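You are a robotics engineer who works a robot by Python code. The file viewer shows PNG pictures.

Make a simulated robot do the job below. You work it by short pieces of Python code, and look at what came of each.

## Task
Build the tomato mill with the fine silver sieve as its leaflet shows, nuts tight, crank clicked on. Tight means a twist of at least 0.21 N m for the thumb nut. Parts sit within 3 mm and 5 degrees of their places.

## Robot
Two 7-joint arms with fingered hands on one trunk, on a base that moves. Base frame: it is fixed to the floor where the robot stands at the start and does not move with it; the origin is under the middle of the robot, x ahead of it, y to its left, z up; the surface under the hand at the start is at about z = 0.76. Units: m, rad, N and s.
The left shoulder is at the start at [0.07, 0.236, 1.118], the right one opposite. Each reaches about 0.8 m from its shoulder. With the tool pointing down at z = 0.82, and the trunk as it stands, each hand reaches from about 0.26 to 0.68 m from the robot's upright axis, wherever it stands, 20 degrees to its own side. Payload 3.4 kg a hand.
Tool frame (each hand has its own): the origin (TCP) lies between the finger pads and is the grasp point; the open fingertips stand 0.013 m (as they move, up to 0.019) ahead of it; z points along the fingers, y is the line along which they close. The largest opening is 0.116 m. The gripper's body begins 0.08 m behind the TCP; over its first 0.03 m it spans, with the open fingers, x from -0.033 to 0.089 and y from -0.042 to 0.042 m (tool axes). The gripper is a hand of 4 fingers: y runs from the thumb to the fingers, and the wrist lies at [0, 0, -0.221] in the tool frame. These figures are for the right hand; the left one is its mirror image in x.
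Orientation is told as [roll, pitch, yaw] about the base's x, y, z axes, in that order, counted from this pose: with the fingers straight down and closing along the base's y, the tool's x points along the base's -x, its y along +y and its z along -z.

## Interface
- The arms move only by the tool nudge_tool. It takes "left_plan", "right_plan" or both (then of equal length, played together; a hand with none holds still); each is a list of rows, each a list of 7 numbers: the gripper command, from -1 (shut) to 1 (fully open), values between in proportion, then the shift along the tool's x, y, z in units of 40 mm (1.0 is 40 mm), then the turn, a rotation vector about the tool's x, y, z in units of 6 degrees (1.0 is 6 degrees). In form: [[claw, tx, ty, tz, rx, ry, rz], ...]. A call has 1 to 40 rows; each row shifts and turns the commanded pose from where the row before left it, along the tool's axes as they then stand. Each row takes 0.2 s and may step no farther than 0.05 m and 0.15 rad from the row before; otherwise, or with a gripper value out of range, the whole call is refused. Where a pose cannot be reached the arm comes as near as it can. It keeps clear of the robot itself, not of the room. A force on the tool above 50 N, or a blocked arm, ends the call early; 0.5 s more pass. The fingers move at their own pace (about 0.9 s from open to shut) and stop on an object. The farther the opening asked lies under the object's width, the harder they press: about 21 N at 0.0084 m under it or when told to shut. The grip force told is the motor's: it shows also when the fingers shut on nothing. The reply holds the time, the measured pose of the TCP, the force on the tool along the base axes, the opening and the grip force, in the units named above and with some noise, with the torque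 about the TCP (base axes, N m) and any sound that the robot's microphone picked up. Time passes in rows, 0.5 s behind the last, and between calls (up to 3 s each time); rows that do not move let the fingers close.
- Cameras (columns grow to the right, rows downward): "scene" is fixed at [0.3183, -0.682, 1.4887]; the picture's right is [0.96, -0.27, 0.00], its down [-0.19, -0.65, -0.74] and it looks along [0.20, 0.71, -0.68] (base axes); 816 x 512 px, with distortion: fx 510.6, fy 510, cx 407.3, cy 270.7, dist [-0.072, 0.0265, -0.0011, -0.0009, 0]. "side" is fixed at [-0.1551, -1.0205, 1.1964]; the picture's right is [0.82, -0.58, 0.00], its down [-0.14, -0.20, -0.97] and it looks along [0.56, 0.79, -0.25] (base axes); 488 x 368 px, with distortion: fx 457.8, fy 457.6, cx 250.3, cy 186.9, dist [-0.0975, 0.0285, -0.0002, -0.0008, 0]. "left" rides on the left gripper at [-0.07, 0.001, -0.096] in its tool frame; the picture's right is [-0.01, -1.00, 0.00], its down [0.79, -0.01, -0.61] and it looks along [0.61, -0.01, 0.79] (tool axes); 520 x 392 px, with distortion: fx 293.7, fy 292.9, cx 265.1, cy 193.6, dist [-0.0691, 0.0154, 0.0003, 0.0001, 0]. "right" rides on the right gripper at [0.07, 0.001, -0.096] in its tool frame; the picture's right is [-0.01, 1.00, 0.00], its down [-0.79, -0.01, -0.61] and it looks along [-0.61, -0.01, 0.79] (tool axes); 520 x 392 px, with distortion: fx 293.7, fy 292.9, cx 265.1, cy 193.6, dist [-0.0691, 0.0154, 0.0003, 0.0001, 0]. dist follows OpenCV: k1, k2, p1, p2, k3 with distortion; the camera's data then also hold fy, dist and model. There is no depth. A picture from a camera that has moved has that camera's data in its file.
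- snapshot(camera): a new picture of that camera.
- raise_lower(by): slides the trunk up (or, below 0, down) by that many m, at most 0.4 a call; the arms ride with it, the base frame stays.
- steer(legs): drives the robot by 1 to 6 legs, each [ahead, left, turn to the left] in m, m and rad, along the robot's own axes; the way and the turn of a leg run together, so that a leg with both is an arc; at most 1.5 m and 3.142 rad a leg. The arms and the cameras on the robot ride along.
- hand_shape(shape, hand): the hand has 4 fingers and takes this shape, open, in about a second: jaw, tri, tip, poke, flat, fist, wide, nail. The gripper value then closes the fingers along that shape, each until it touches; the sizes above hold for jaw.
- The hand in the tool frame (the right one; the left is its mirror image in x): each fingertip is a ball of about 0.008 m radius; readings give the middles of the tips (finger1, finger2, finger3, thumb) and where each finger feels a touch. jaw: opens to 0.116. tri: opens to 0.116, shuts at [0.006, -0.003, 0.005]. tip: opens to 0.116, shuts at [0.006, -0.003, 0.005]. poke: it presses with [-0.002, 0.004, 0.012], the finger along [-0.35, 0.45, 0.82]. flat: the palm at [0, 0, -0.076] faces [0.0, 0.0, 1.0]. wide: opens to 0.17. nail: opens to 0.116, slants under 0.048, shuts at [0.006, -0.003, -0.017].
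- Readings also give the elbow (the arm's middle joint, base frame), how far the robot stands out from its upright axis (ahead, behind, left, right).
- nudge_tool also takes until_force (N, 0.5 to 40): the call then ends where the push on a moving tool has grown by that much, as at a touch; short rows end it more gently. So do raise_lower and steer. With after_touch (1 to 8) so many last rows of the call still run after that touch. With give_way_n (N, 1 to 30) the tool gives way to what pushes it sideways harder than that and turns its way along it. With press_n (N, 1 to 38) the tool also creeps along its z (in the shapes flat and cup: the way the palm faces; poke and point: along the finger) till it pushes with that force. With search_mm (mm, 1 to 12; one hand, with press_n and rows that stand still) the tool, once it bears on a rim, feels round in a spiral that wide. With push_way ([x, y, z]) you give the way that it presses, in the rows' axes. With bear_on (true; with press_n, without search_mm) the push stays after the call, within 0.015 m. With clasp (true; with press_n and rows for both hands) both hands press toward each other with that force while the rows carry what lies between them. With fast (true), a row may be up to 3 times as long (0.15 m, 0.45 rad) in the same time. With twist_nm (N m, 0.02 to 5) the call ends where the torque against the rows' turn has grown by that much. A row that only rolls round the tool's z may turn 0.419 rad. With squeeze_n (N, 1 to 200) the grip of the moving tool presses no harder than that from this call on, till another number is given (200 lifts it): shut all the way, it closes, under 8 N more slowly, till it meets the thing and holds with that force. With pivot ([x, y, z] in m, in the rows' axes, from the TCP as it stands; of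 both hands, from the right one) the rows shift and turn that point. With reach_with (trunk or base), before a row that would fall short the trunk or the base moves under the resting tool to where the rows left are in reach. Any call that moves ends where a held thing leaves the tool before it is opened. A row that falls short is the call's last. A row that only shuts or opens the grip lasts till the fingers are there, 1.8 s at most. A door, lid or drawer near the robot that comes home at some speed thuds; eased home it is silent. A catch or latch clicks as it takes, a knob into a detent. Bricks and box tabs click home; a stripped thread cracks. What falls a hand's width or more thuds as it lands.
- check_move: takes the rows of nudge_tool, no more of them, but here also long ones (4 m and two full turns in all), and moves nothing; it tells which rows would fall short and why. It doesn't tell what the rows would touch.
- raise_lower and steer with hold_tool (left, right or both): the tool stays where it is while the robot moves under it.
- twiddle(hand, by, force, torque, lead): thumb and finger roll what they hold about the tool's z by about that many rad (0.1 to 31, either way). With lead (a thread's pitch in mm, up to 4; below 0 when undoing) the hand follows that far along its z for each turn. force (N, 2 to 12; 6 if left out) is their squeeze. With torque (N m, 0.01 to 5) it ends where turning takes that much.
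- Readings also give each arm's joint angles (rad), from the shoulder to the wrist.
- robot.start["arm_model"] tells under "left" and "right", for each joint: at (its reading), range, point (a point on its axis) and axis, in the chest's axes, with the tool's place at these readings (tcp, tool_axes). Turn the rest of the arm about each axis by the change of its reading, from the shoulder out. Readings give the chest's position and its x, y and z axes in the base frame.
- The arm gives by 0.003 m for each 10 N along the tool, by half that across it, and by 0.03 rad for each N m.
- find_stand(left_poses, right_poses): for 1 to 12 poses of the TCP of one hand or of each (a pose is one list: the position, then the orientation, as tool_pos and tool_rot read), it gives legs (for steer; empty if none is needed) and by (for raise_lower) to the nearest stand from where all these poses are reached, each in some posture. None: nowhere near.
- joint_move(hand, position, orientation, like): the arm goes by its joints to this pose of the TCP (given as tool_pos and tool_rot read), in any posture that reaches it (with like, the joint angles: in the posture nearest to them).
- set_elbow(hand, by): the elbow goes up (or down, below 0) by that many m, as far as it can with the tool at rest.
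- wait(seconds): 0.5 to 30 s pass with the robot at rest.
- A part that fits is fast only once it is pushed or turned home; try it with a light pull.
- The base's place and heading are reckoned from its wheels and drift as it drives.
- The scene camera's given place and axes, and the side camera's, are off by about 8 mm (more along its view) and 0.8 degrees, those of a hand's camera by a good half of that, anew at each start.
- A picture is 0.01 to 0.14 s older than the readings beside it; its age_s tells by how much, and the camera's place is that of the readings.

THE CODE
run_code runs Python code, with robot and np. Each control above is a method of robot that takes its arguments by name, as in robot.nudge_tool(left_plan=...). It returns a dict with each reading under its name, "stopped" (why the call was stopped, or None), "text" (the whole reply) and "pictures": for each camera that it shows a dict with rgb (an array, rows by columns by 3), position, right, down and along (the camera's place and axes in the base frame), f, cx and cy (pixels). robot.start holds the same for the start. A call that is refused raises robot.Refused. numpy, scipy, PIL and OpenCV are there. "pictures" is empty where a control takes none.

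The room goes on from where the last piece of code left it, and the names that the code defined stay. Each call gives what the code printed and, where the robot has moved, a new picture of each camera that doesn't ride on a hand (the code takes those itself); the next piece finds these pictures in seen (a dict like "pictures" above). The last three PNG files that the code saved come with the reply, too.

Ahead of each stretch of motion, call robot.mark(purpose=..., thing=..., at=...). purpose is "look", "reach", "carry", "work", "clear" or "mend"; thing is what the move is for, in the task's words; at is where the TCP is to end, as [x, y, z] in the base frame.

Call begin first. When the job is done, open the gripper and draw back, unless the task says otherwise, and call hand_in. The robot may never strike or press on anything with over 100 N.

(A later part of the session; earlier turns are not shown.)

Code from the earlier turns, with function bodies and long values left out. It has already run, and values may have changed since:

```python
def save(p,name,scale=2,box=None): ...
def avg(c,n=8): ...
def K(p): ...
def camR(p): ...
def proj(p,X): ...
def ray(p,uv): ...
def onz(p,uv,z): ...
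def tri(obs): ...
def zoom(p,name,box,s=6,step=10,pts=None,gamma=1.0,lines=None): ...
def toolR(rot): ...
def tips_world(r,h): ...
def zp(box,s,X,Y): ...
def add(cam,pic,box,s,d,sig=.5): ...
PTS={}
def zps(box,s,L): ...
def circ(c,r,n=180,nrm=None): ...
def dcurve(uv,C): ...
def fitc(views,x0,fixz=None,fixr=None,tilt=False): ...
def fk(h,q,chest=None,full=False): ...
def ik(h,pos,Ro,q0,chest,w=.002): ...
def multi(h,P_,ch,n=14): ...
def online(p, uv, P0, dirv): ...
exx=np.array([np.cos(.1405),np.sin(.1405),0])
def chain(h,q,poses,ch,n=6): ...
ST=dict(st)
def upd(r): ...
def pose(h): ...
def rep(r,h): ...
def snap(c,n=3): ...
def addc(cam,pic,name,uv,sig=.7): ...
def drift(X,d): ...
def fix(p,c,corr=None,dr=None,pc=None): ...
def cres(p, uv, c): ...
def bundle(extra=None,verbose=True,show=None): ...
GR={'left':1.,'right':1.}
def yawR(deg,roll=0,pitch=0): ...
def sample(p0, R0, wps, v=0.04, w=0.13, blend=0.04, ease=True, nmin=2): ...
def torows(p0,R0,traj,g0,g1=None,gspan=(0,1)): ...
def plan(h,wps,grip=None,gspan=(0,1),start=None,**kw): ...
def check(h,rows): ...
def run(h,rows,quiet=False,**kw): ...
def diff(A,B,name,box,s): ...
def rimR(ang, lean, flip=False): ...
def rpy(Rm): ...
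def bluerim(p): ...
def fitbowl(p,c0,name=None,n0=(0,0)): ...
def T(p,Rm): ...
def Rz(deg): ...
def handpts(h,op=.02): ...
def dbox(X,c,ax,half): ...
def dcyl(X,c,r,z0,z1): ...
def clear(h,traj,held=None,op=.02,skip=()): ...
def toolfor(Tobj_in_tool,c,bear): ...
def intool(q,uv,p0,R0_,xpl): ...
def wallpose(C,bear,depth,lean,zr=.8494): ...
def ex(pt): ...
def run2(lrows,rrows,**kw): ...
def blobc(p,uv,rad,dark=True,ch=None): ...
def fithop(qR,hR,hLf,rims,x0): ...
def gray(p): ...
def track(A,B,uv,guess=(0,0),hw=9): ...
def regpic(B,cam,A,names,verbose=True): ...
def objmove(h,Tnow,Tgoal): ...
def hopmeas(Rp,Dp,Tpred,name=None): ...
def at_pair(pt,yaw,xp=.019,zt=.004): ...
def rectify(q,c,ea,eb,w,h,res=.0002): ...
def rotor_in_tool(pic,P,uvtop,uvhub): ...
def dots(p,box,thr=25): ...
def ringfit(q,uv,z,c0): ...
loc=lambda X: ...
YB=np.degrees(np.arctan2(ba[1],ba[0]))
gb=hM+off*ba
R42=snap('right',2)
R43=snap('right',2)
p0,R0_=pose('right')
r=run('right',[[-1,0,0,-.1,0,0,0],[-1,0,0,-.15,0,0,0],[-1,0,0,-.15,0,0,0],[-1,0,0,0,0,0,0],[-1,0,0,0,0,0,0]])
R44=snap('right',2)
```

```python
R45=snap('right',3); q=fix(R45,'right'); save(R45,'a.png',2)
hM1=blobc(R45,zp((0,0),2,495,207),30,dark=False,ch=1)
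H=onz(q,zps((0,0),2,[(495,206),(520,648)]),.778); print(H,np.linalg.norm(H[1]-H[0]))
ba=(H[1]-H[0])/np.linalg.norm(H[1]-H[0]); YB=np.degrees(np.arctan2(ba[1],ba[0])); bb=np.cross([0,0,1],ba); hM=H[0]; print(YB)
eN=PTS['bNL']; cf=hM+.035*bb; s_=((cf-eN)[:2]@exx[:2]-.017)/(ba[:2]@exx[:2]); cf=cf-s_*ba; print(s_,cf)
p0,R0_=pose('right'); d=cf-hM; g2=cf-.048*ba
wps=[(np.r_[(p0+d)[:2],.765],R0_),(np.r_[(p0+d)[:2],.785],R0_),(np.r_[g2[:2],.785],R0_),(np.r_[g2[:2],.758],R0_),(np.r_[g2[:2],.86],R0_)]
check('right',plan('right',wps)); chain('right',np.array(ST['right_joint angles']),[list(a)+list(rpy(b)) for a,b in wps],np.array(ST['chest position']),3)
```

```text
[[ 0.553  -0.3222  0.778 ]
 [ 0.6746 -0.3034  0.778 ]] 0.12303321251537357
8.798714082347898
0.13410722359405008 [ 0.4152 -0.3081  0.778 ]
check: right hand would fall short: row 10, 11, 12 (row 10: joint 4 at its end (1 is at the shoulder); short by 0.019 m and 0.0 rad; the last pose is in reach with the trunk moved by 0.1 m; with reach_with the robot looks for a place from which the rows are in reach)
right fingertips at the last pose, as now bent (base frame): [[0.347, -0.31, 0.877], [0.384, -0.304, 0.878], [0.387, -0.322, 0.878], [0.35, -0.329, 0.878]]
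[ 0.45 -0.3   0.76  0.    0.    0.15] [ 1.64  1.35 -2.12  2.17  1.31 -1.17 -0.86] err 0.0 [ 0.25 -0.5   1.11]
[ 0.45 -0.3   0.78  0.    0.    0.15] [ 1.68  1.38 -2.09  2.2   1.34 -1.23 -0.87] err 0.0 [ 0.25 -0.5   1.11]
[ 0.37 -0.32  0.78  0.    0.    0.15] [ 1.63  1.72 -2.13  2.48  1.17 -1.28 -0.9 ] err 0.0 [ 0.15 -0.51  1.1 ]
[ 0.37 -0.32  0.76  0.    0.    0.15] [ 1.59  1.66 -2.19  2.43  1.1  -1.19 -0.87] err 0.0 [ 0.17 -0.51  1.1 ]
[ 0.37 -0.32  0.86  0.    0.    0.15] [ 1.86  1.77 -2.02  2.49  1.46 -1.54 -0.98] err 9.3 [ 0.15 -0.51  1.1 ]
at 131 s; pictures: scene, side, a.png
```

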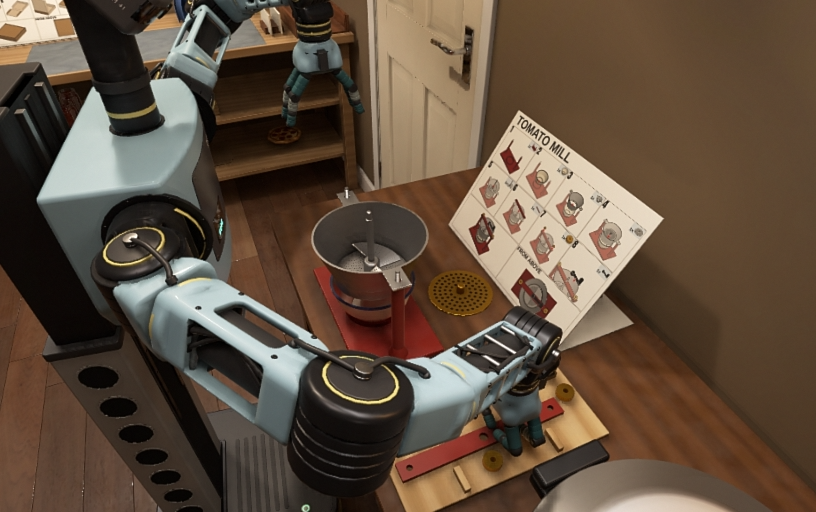

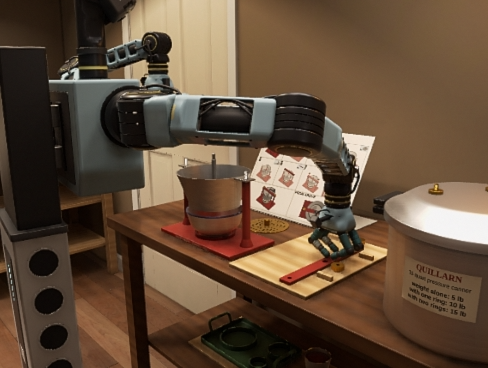

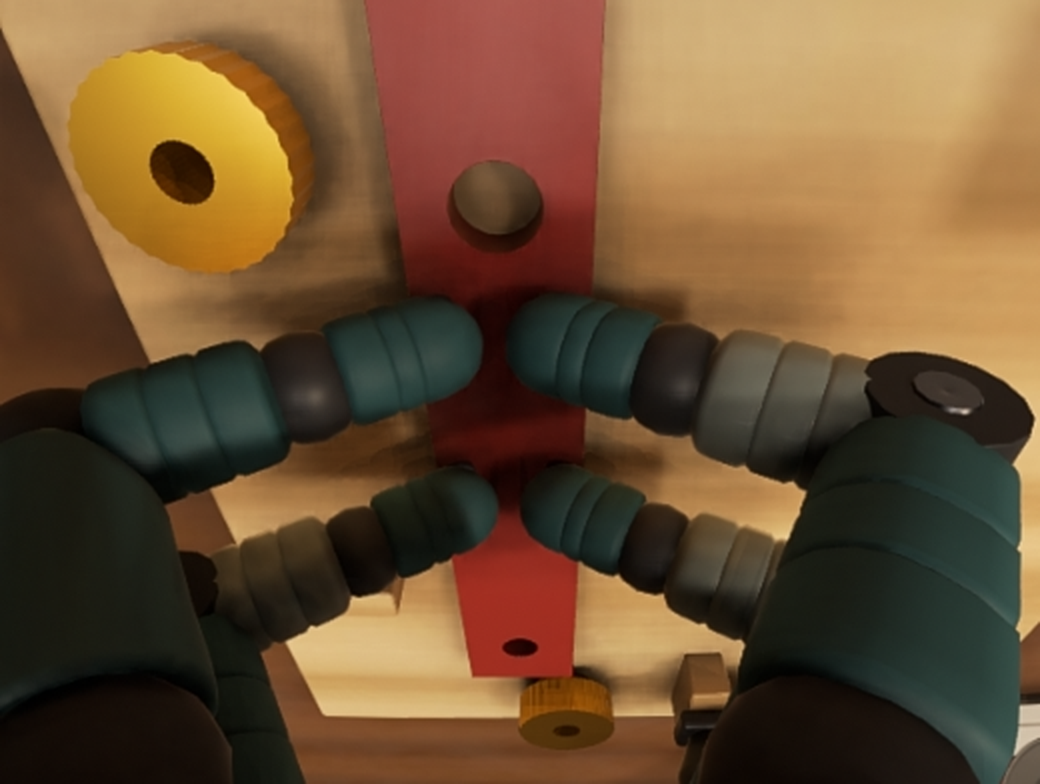

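```python
Rb=yawR(YB); gb=hM+.037*ba
robot.mark(purpose='mend',thing='cross bar',at=[gb[0],gb[1],.765])
r=run('right',[[-.31,0,0,0,0,0,0]],quiet=True)
r=run('right',plan('right',[([gb[0],gb[1],.7625],Rb)],v=.003,ease=False),until_force=2.5,quiet=True); print(r['right_tool_pos'],r['right_opening'],r['stopped'])
r=run('right',[[-.56,0,0,0,0,0,0]]*2,squeeze_n=5); print(r['right_fingertips'])
p0,R0_=pose('right'); d=cf-hM; d[2]=0
w=[(p0+.035*bb-.012*ba,R0_),(p0+.035*bb-.04*ba,R0_)]
robot.mark(purpose='mend',thing='cross bar',at=(p0+d).tolist())
r=run('right',plan('right',w,v=.009,blend=.006))
R46=snap('right',2); save(R46,'a.png',2)
```

```text
[0.5884, -0.3165, 0.7646] 0.0397 None
t 133.6 stopped: None
   tool_pos [0.5882, -0.3165, 0.7644]
   tool_rot [0.002, 0.0, 0.154]
   contact_force [-0.5, 0.2, 1.9]
   ft_torque [0.05, 0.01, -0.02]
   opening 0.0266
   gripper_force 4.5
   joint angles [1.604, 0.984, -2.028, 1.593, 1.581, -1.138, -1.124]
  + left_mean force [-0.06, 0.21, 0.1]
  + right_mean force [0.0, -0.37, 0.5]
  + right_touch [[0.019, 0.0151, -0.0133], [-0.019, 0.0154, -0.0138], [-0.0191, -0.0151, -0.0152], [0.0192, -0.0153, -0.0146]]
  + right joints allow a turn about the tool's z of [4.014, -1.745]
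[[0.0189, 0.0208, -0.0171], [-0.0192, 0.0208, -0.0181], [-0.0188, -0.0204, -0.0181], [0.0183, -0.0199, -0.0182]]
t 136.2 stopped: None
   tool_pos [0.5446, -0.2889, 0.7646]
   tool_rot [0.002, 0.0, 0.154]
   contact_force [1.8, 1.4, 1.9]
   ft_torque [-0.02, 0.02, 0.05]
   opening 0.0259
   gripper_force 1.5
   joint angles [1.613, 1.061, -2.039, 1.824, 1.478, -1.147, -0.948]
  + right_touch [[0.0192, 0.0143, -0.0147], [-0.0194, 0.0148, -0.0132], [-0.0191, -0.015, -0.0141], [0.0197, -0.0154, -0.0135]]
  + right joints allow a turn about the tool's z of [3.84, -1.92]
at 136 s; pictures: scene, side, a.png
```

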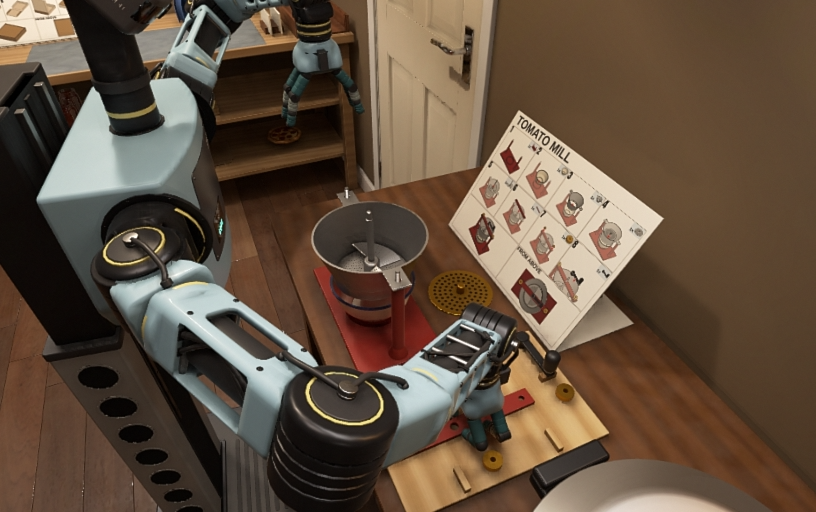

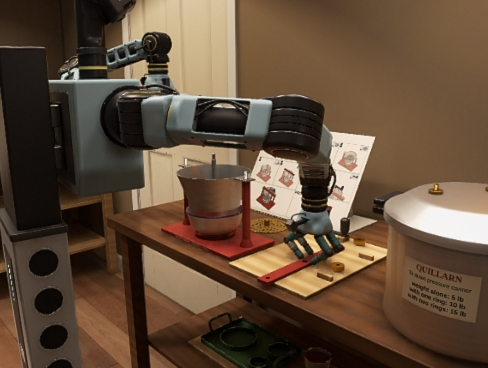

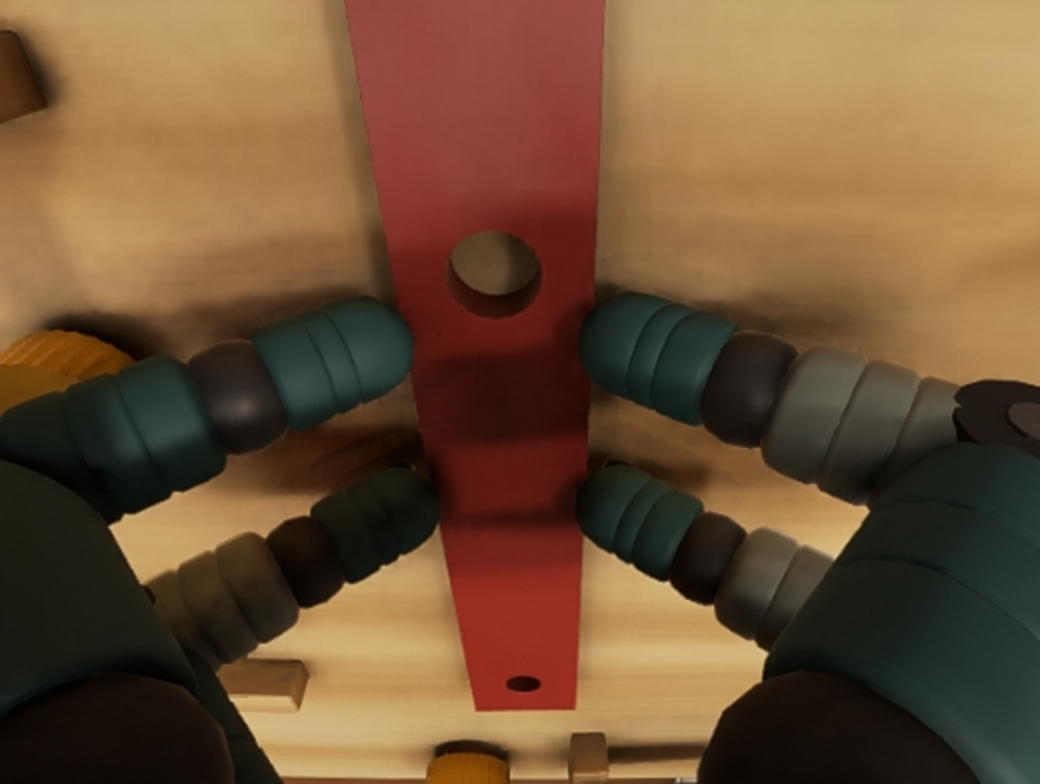

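```python
q=fix(R46,'right'); H=onz(q,zps((0,0),2,[(493,274),(523,683)]),.778); hM=H[0]; print(H); ba2=(H[1]-H[0])/np.linalg.norm(H[1]-H[0]); print(np.degrees(np.arctan2(ba2[1],ba2[0])))
s_=((hM-eN)[:2]@exx[:2]-.017); print(s_)
p0,R0_=pose('right'); robot.mark(purpose='mend',thing='cross bar',at=(p0-s_*ba).tolist())
GR['right']=-.615
r=run('right',plan('right',[(p0-s_*ba+[0,0,-.0005],R0_)],v=.012))
R47=snap('right',3); save(R47,'a.png',2)
```

```text
[[ 0.5154 -0.2943  0.778 ]
 [ 0.6375 -0.2746  0.778 ]]
9.174833504131517
0.10117827600500946
t 139.1 stopped: None
   tool_pos [0.445, -0.3029, 0.767]
   tool_rot [0.002, 0.0, 0.154]
   contact_force [3.4, 1.1, 11.0]
   ft_torque [0.01, 0.06, -0.03]
   opening 0.0224
   gripper_force 0.7
   joint angles [1.618, 1.382, -2.101, 2.203, 1.278, -1.178, -0.85]
  + right_touch [[0.019, 0.0155, -0.013], [-0.0187, 0.0147, -0.0129], [-0.0202, -0.015, -0.0118], [0.0196, -0.0154, -0.011]]
  + right joints allow a turn about the tool's z of [3.84, -2.094]
at 139 s; pictures: scene, side, a.png
```

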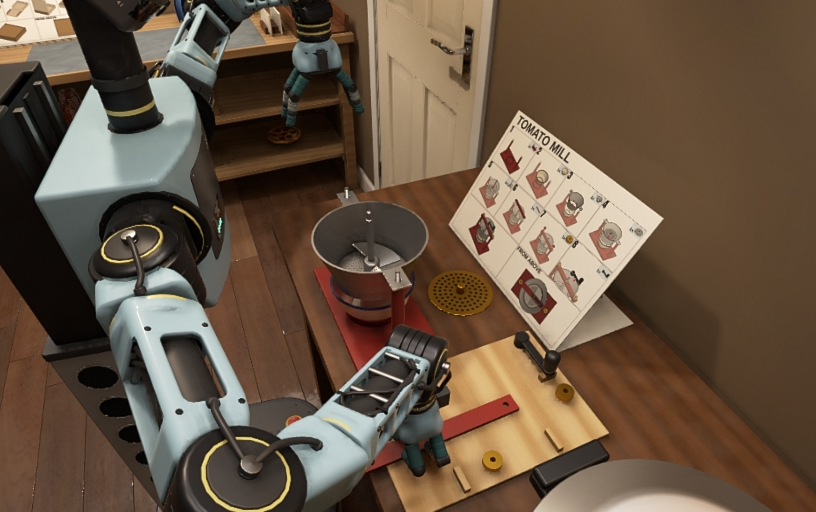

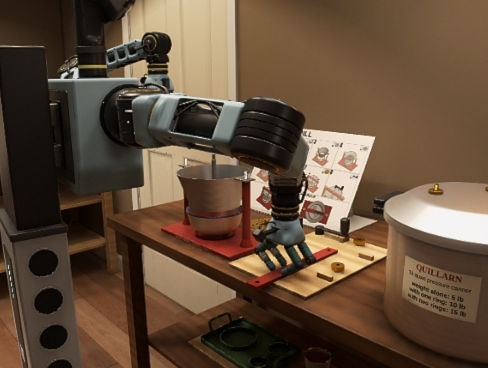

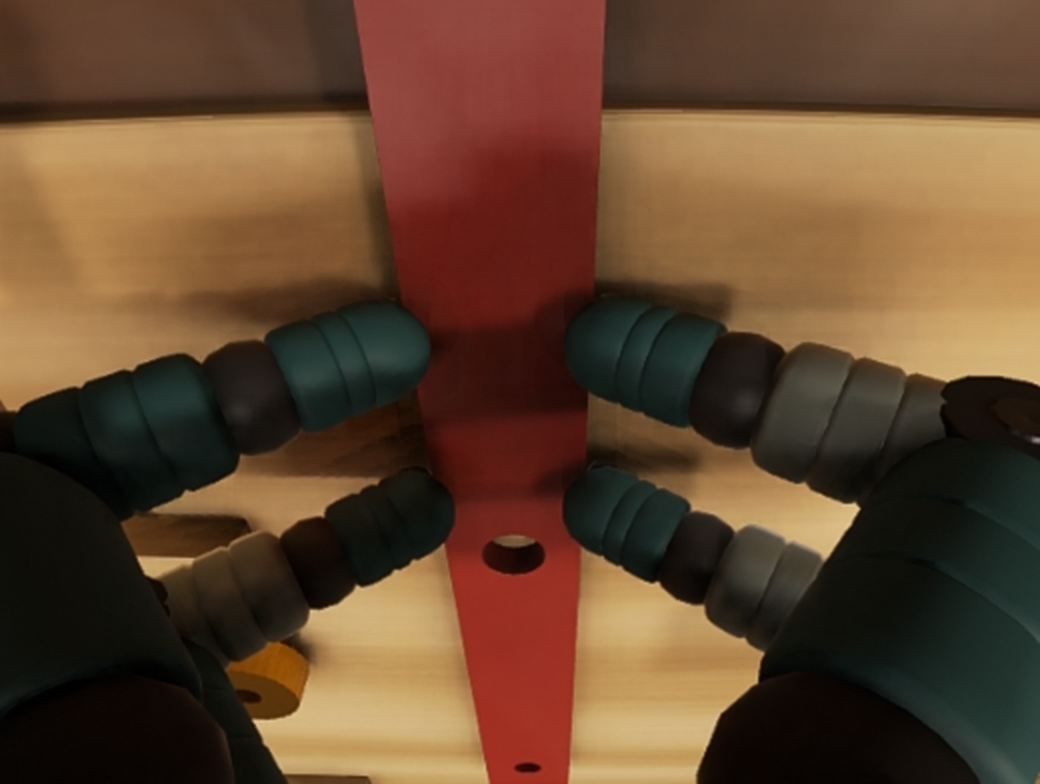

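```python
q=fix(R47,'right'); H=onz(q,zps((0,0),2,[(513,554),(527,767)]),.778); hM=H[0]; E=onz(q,zps((0,0),2,[(360,112),(620,110)]),.770); print(H,E)
ba2=(H[1]-H[0])/np.linalg.norm(H[1]-H[0]); print(np.degrees(np.arctan2(ba2[1],ba2[0])))
eN=E.mean(0); s_=((hM-eN)[:2]@exx[:2]-.017); print(s_)
p0,R0_=pose('right'); gb=hM-.036*ba2
robot.mark(purpose='mend',thing='cross bar',at=[gb[0]-s_,gb[1]-s_*.15,.764])
r=run('right',[[-.36,0,0,0,0,0,0]],quiet=True); print(r['right_tool_pos'],r['right_contact_force'])
r=run('right',plan('right',[([gb[0],gb[1],.7625],R0_)],v=.003,ease=False),until_force=2.5,quiet=True); print(r['right_tool_pos'],r['right_opening'],r['right_contact_force'],r['stopped'])
r=run('right',[[-.555,0,0,0,0,0,0]]*2); print(r['right_fingertips'])
p0,R0_=pose('right')
r=run('right',plan('right',[(p0-s_*ba2,R0_)],v=.009))
R48=snap('right',3); save(R48,'a.png',2)
```

```text
[[ 0.4845 -0.2977  0.778 ]
 [ 0.606  -0.2787  0.778 ]] [[ 0.3992 -0.3296  0.77  ]
 [ 0.3942 -0.2933  0.77  ]]
8.892574023585253
0.07183313780002346
[0.446, -0.3026, 0.7671] [0.4, 0.0, 0.4]
[0.4464, -0.3039, 0.7626] 0.0364 [0.7, -1.1, 1.2] stopped in row 2 (right hand): the force on the tool changed by as much as was asked; the commanded pose now lies on the row's line, as far along as the tool got
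t 143.4 stopped: None
   tool_pos [0.4451, -0.305, 0.7621]
   tool_rot [0.002, 0.002, 0.156]
   contact_force [-0.2, 0.1, -0.5]
   ft_torque [-0.02, 0.01, 0.02]
   opening 0.027
   gripper_force 4.2
   joint angles [1.602, 1.379, -2.1, 2.199, 1.269, -1.169, -0.848]
  + left_mean force [0.04, 0.1, 0.03]
  + right_mean force [0.04, -0.18, 0.56]
  + right_touch [[0.019, 0.0149, -0.0169], [-0.0189, 0.015, -0.0156], [-0.0189, -0.0159, -0.0159], [0.0196, -0.0155, -0.0153]]
  + right joints allow a turn about the tool's z of [3.84, -2.094]
[[0.0188, 0.0207, -0.0181], [-0.0191, 0.0212, -0.0187], [-0.0186, -0.0205, -0.0181], [0.0191, -0.0209, -0.0175]]
t 145.9 stopped: None
   tool_pos [0.3742, -0.3152, 0.7615]
   tool_rot [0.002, 0.0, 0.156]
   contact_force [1.2, 0.5, 1.3]
   ft_torque [0.03, -0.01, -0.03]
   opening 0.027
   gripper_force 3.0
   joint angles [1.534, 1.646, -2.122, 2.426, 1.108, -1.196, -0.86]
  + right_touch [[0.019, 0.0155, -0.0162], [-0.0187, 0.015, -0.0159], [-0.0189, -0.0152, -0.0159], [0.0183, -0.0133, -0.0158]]
  + right joints allow a turn about the tool's z of [3.84, -2.094]
at 146 s; pictures: scene, side, a.png
```

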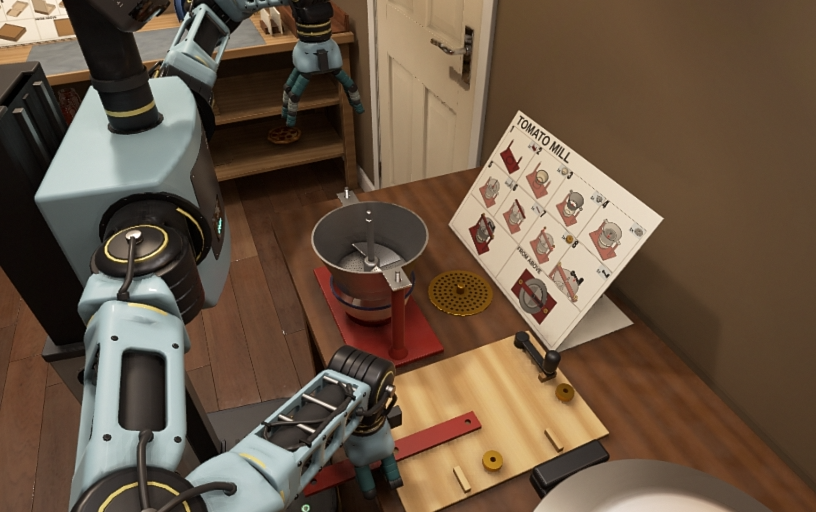

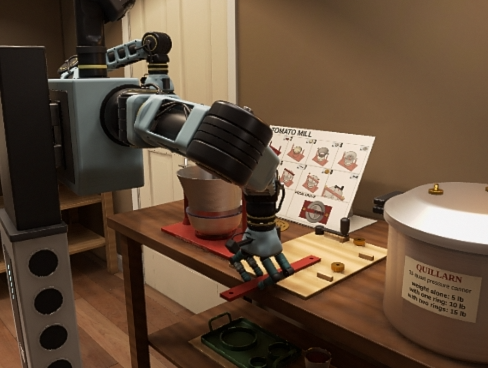

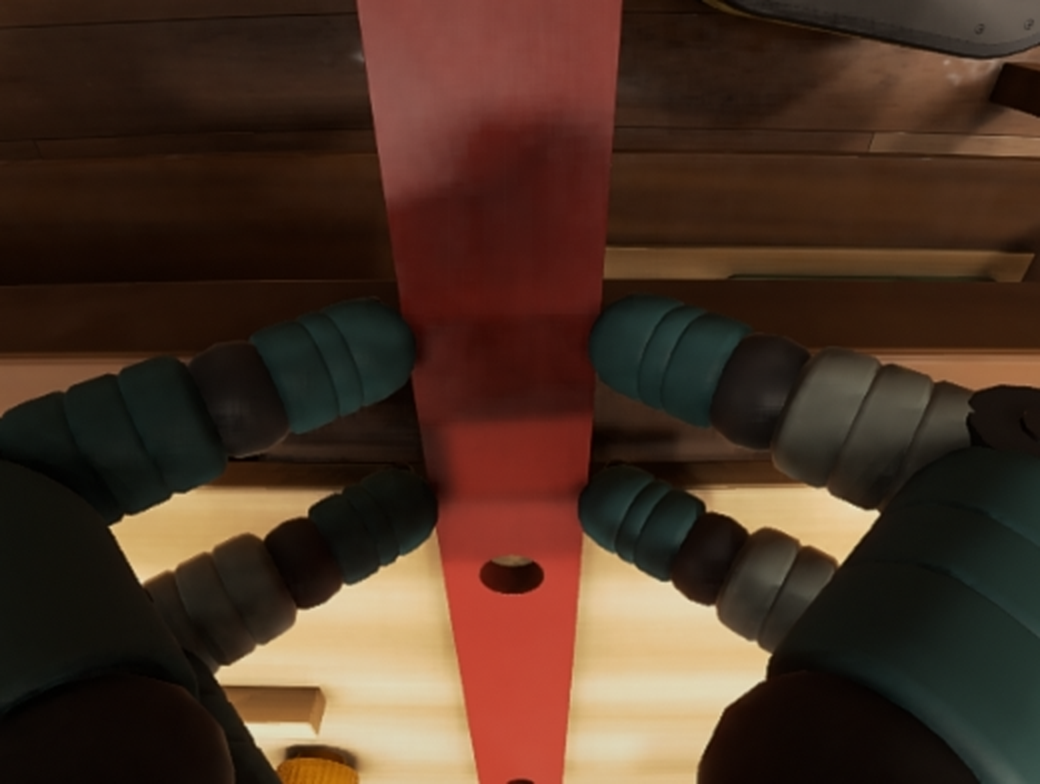

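```python
q=fix(R48,'right'); H=onz(q,zps((0,0),2,[(511,574)]),.7775); E=onz(q,zps((0,0),2,[(200,489),(780,489)]),.7695); p0,R0_=pose('right')
print('hole',(H-p0)@R0_,'edge',(E-p0)@R0_)
back=((E-p0)@R0_)[:,0].mean()+.019+.0115; print(back)
w1=(p0+R0_@[back,0,0],R0_); w2=(p0+R0_@[back,0,0]+[0,0,-.007],R0_)
robot.mark(purpose='reach',thing='cross bar',at=w2[0].tolist())
GR['right']=-.36
rows=[[-.36,0,0,0,0,0,0]]*2+plan('right',[w1,w2],v=.003,ease=False,blend=0); check('right',rows)
r=run('right',rows,until_force=4); print(r['right_fingertips'])
R49=snap('right',3); save(R49,'a.png',2); zoom(snap('side',4),'b.png',(210,230,330,310),9,0,gamma=.7)
```

```text
hole [-0.0404 -0.0011 -0.016 ] edge [[-0.0213 -0.0666 -0.0081]
 [-0.024   0.0561 -0.0079]]
0.007861942542813624
check: every row is in reach
right fingertips at the last pose, as now bent (base frame): [[0.343, -0.298, 0.772], [0.381, -0.293, 0.772], [0.387, -0.334, 0.772], [0.35, -0.339, 0.772]]
t 148.6 stopped: None
   tool_pos [0.366, -0.317, 0.7548]
   tool_rot [0.002, 0.0, 0.154]
   contact_force [-0.4, 0.1, -0.3]
   ft_torque [0.01, 0.0, 0.02]
   opening 0.035
   gripper_force 0.1
   joint angles [1.51, 1.66, -2.135, 2.431, 1.075, -1.173, -0.855]
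  + right joints allow a turn about the tool's z of [3.84, -2.094]
[[0.0197, 0.0258, -0.0169], [-0.0198, 0.0244, -0.0167], [-0.0192, -0.025, -0.0167], [0.0191, -0.0258, -0.0168]]
at 149 s; pictures: scene, side, a.png, b.png
```

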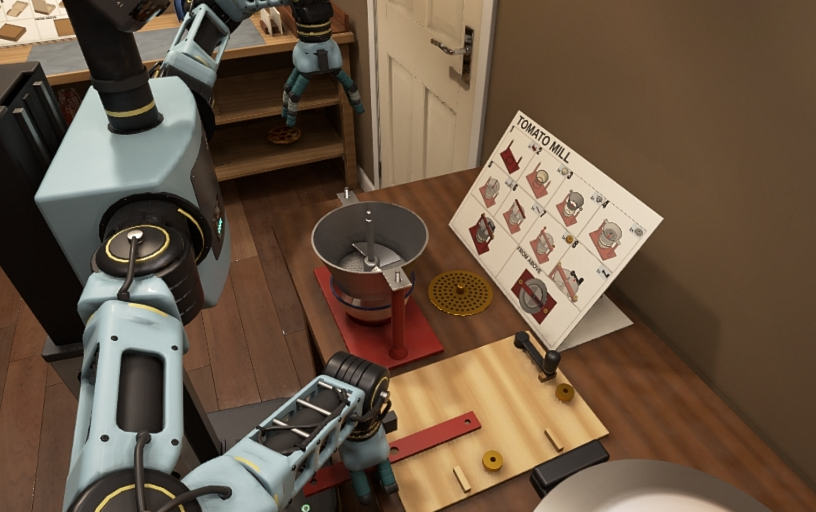

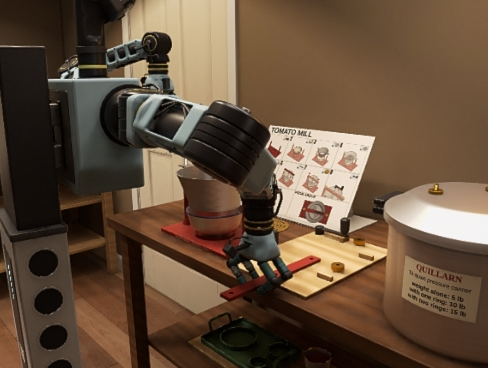

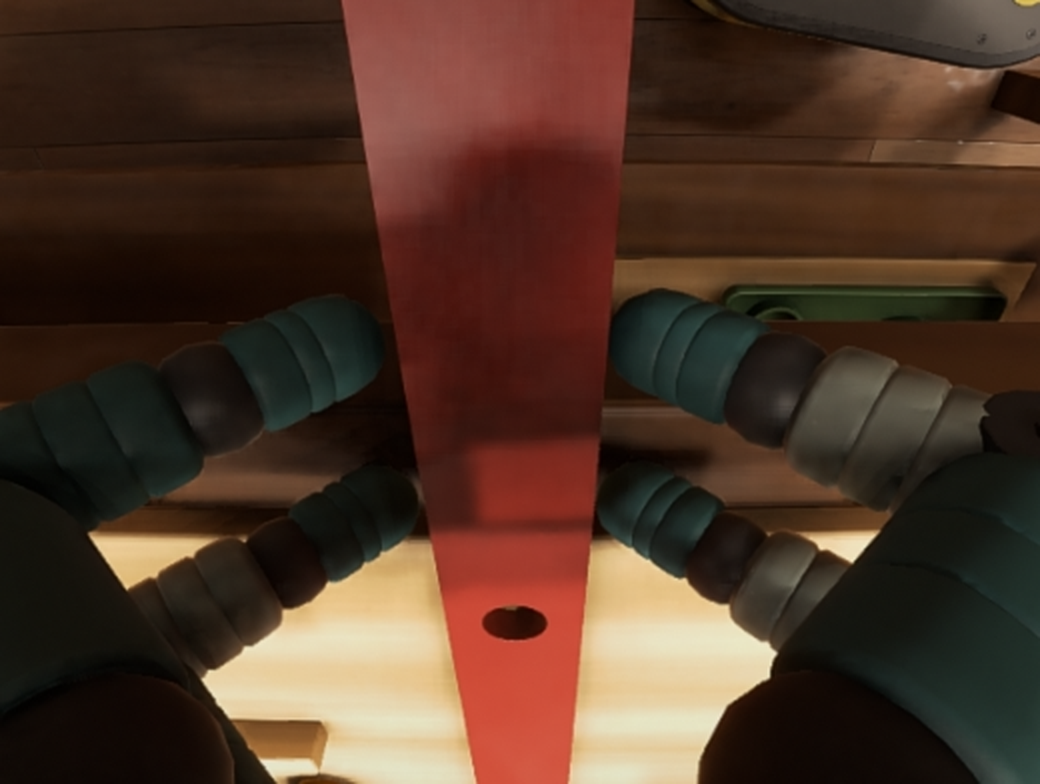

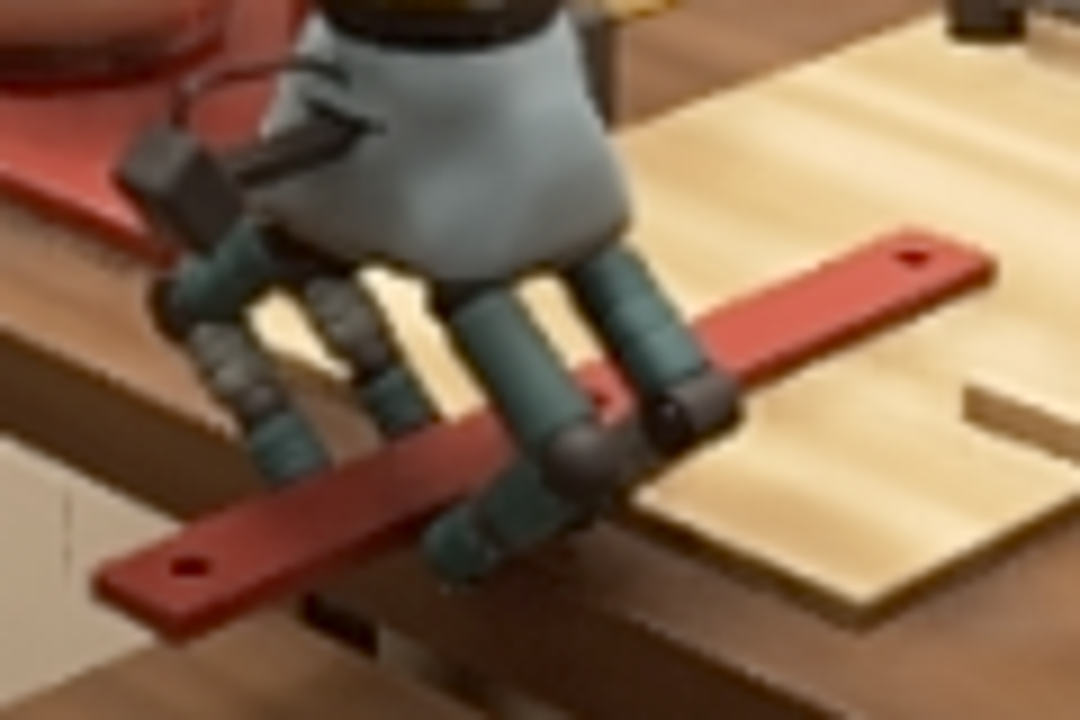

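```python
r=run('right',[[-1,0,0,0,0,0,0]]*4,squeeze_n=14); print(r['right_fingertips'])
R50=snap('right',3); save(R50,'a.png',2); zoom(snap('side',4),'b.png',(210,230,330,310),9,0,gamma=.7)
```

```text
t 149.8 stopped: None
   tool_pos [0.3659, -0.317, 0.7543]
   tool_rot [0.002, 0.002, 0.154]
   contact_force [0.3, -0.2, 0.2]
   ft_torque [0.01, -0.02, -0.02]
   opening 0.0261
   gripper_force 14.0
   joint angles [1.51, 1.66, -2.136, 2.429, 1.073, -1.171, -0.855]
  + left_mean force [0.13, -0.08, 0.03]
  + right_mean force [-0.16, 0.0, -0.01]
  + right_touch [[0.0186, 0.0151, -0.0174], [-0.019, 0.015, -0.0185], [-0.0186, -0.0144, -0.0178], [0.0187, -0.0154, -0.0171]]
  + right joints allow a turn about the tool's z of [3.84, -2.094]
[[0.0184, 0.0197, -0.0186], [-0.019, 0.02, -0.0185], [-0.0193, -0.0201, -0.0182], [0.0194, -0.0198, -0.0186]]
at 150 s; pictures: scene, side, a.png, b.png
```

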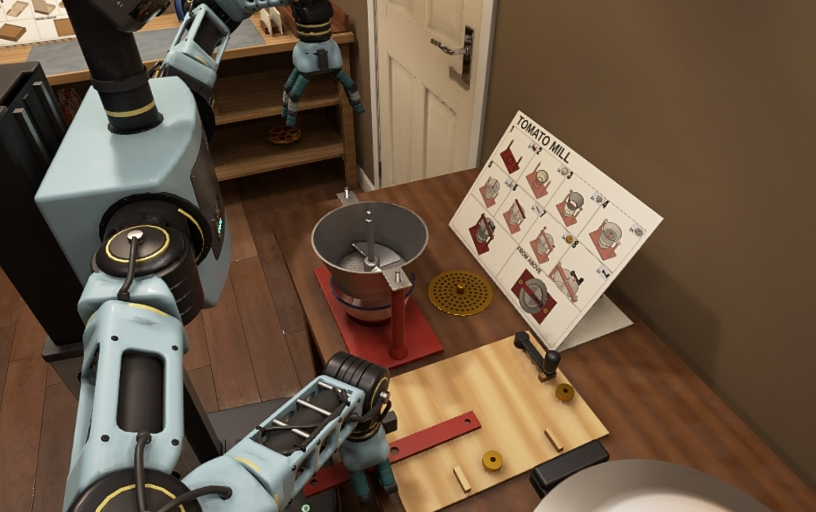

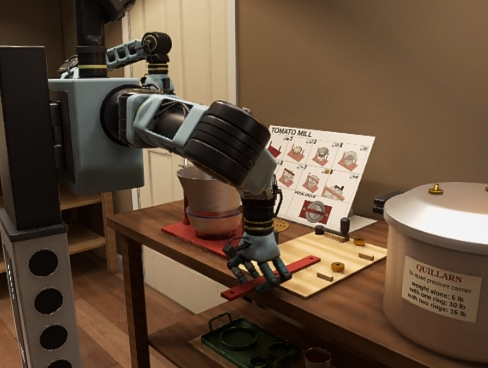

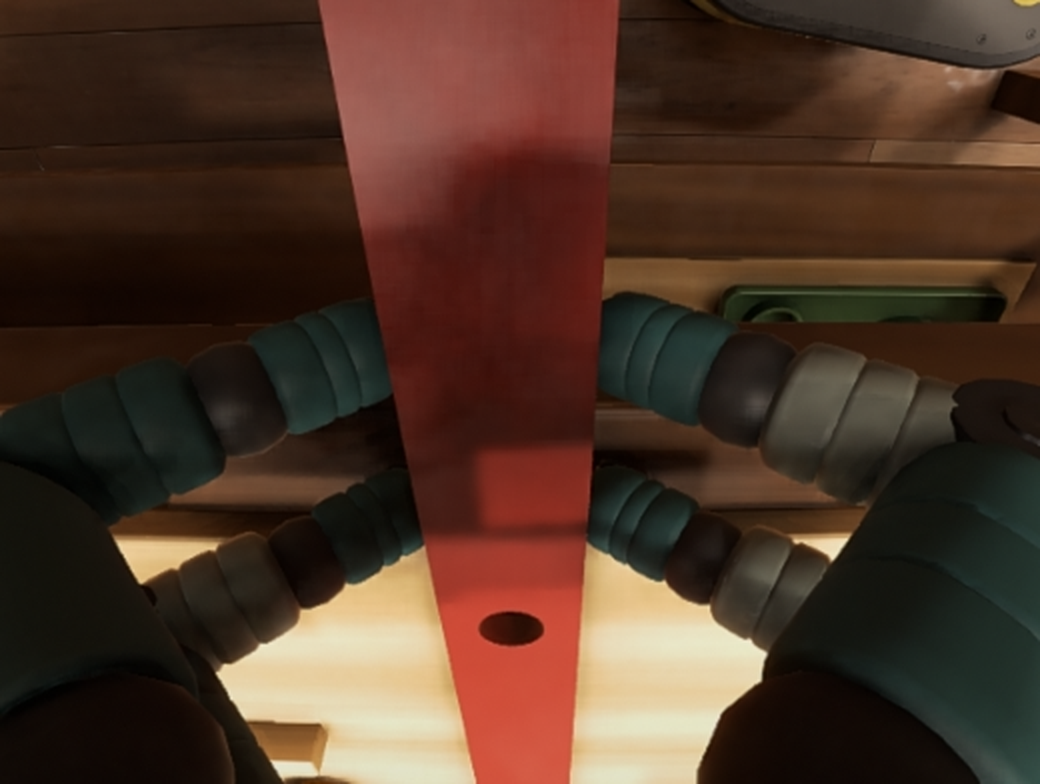

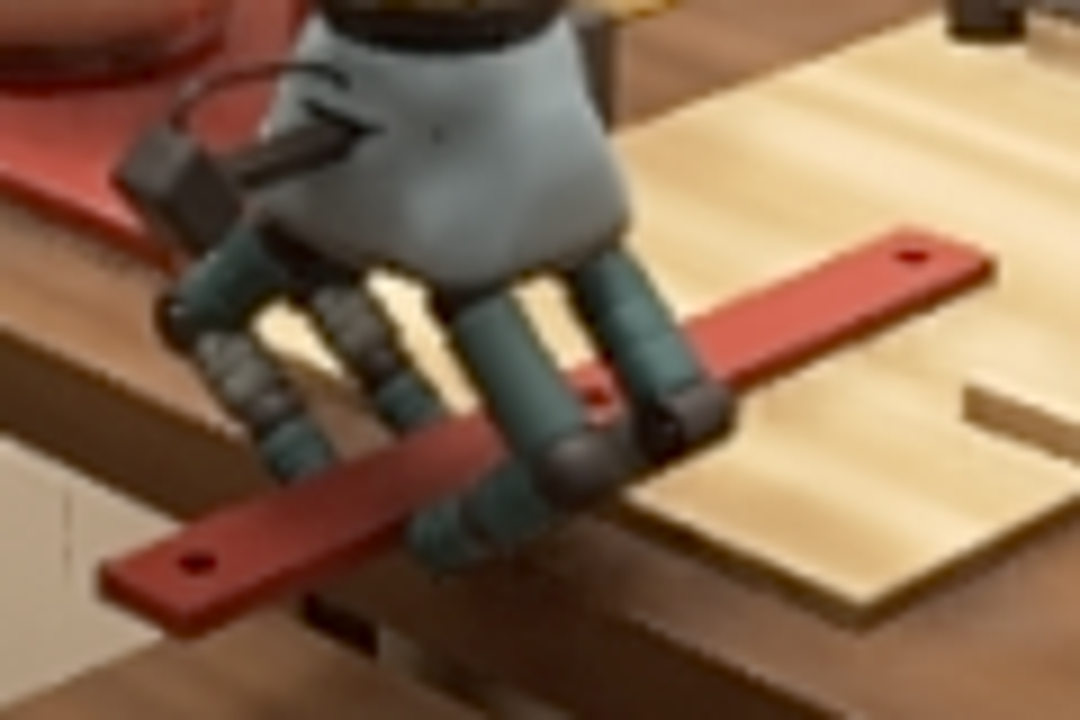

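```python
p0,R0_=pose('right'); wps=[(p0+[.001,0,.022],R0_),(p0+[.06,.008,.05],R0_)]
robot.mark(purpose='carry',thing='cross bar',at=wps[-1][0].tolist())
rows=plan('right',wps,v=.009,blend=.006); check('right',rows)
r=run('right',rows+[[-1,0,0,0,0,0,0]]*2); print(r['right_fingertips'])
R51=snap('right',3); D51=snap('side',5); S51=snap('scene',4); save(R51,'a.png',2); zoom(D51,'b.png',(220,210,350,300),10,10,gamma=.7)
```

```text
check: every row is in reach
right fingertips at the last pose, as now bent (base frame): [[0.403, -0.291, 0.823], [0.441, -0.285, 0.823], [0.447, -0.325, 0.823], [0.41, -0.331, 0.823]]
t 152.6 stopped: None
   tool_pos [0.4256, -0.3081, 0.8052]
   tool_rot [0.0, 0.0, 0.154]
   contact_force [-0.7, -0.1, -1.4]
   ft_torque [-0.01, 0.06, -0.01]
   opening 0.0259
   gripper_force 14.2
   joint angles [1.602, 1.522, -1.965, 2.339, 1.312, -1.311, -0.876]
  + left_mean force [0.17, -0.07, -0.23]
  + right_mean force [0.18, -0.18, -1.27]
  + right_touch [[0.0188, 0.0158, -0.0178], [-0.019, 0.0154, -0.0175], [-0.0188, -0.0152, -0.0178], [0.0188, -0.0147, -0.0176]]
  + right joints allow a turn about the tool's z of [3.84, -2.094]
[[0.0184, 0.0197, -0.0186], [-0.019, 0.02, -0.0185], [-0.0193, -0.0201, -0.0182], [0.0194, -0.0198, -0.0186]]
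at 153 s; pictures: scene, side, a.png, b.png
```

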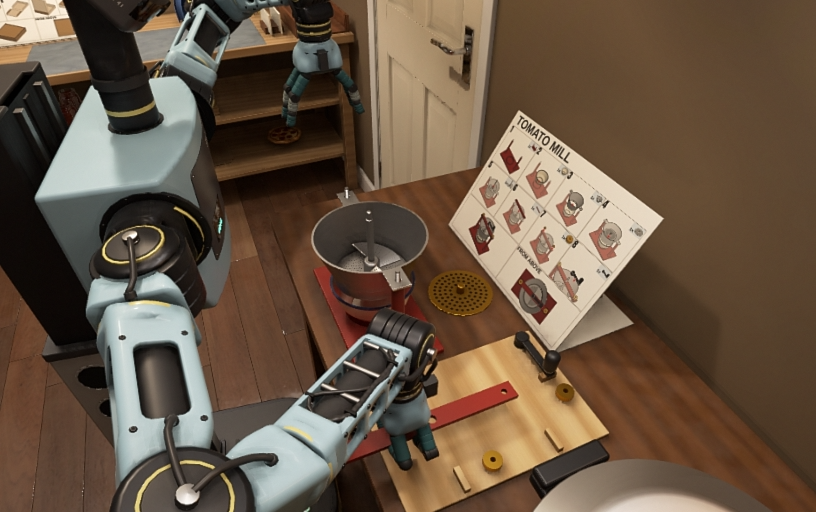

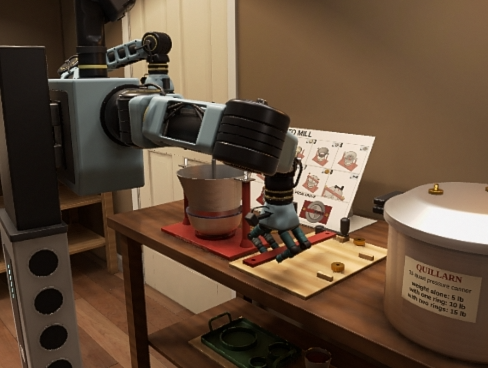

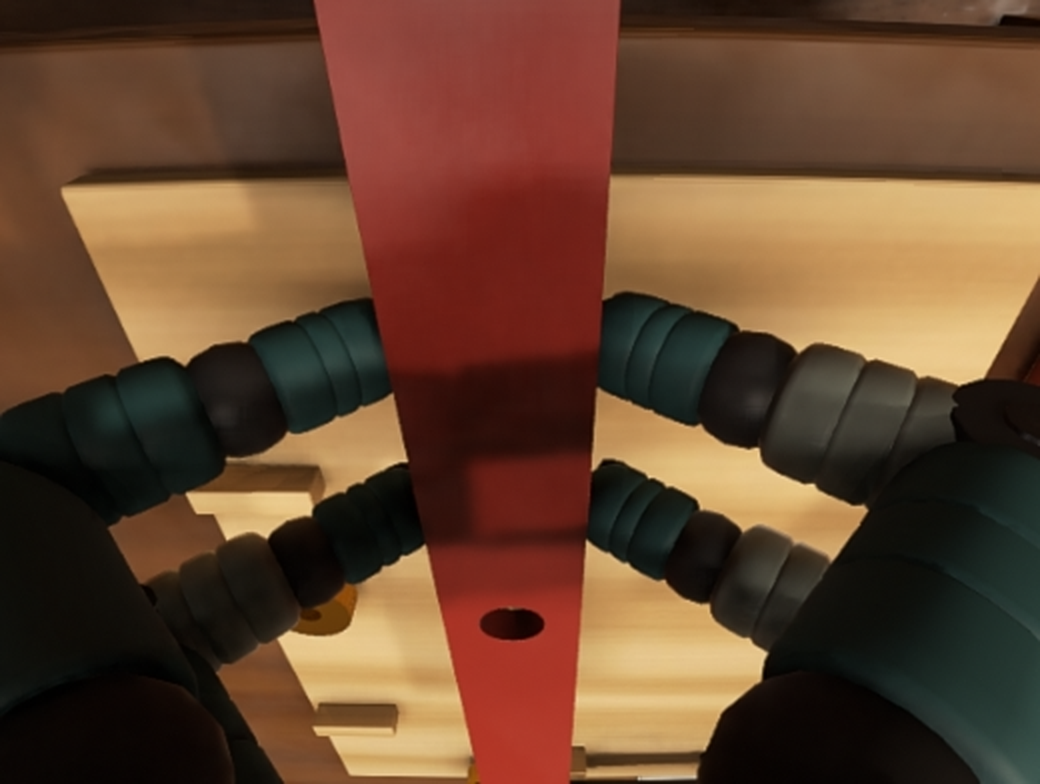

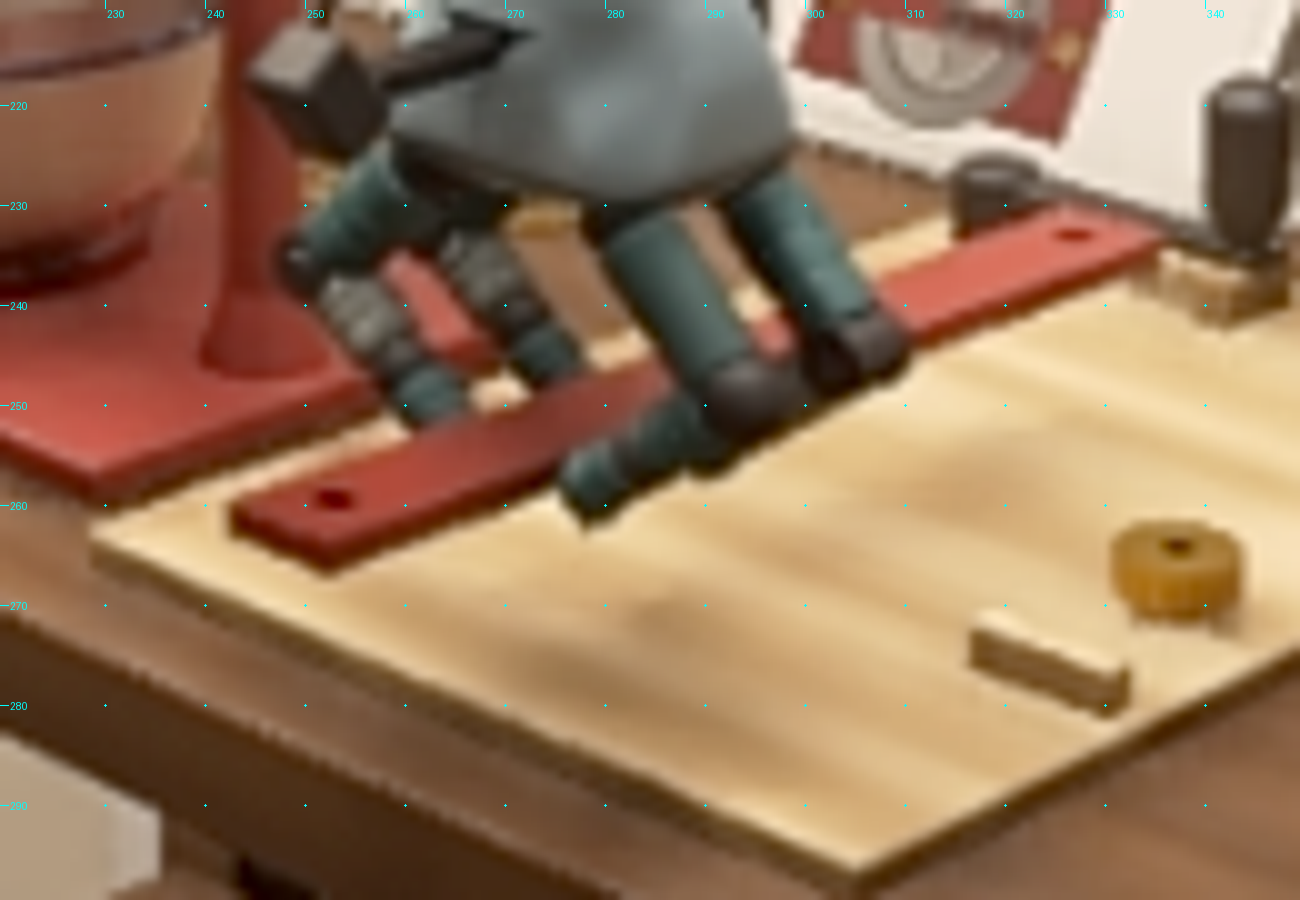

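```python
R52=snap('right',3); L52=snap('left',3); D52=snap('scene',3); S52=snap('side',3)
save(R52,'a.png',2); save(L52,'b.png',2); save(D52,'c.png',1.5)
print(pose('right'), pose('left'))
print(PTS)
```

```text
(array([ 0.4256, -0.3081,  0.8052]), array([[-0.9882, -0.1534,  0.    ],
       [-0.1534,  0.9882,  0.    ],
       [ 0.    ,  0.    , -1.    ]])) (array([0.4197, 0.2493, 1.0683]), array([[ 0.1358, -0.9907,  0.0041],
       [-0.9907, -0.1358, -0.0004],
       [ 0.001 , -0.004 , -1.    ]]))
{'bFL': array([ 0.7201, -0.1334,  0.7675]), 'bFR': array([ 0.7523, -0.3672,  0.7674]), 'bNL': array([ 0.38  , -0.1807,  0.7675]), 'bNR': array([ 0.4122, -0.4133,  0.7674]), 'ch': array([ 0.6911, -0.1612,  0.7892]), 'gp': array([0.6324, 0.0033, 0.7784]), 'hF': array([ 0.6701, -0.306 ,  0.7766]), 'hM': array([ 0.5458, -0.3229,  0.7767]), 'hN': array([ 0.422 , -0.3398,  0.7768]), 'n1': array([ 0.5519, -0.3642,  0.7839]), 'n2': array([ 0.7137, -0.2844,  0.7838]), 'pFR': array([ 0.5506, -0.1378,  0.772 ]), 'pNL': array([0.3545, 0.1356, 0.772 ]), 'pNR': array([ 0.3951, -0.1593,  0.7719]), 'ring': array([ 0.4498, -0.0016,  0.7796]), 'rt': array([ 0.6042, -0.2229,  0.9003]), 'sL': array([0.4352, 0.1231, 0.9675]), 'sR': array([ 0.4697, -0.1251,  0.9676]), 'sp': array([ 0.4626, -0.2423,  0.7895]), 'tL': array([0.4353, 0.123 , 0.9431]), 'tR': array([ 0.4698, -0.1251,  0.9433]), 'pFL': array([0.5103, 0.1565, 0.7721])}
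at 153 s; pictures: a.png, b.png, c.png
```

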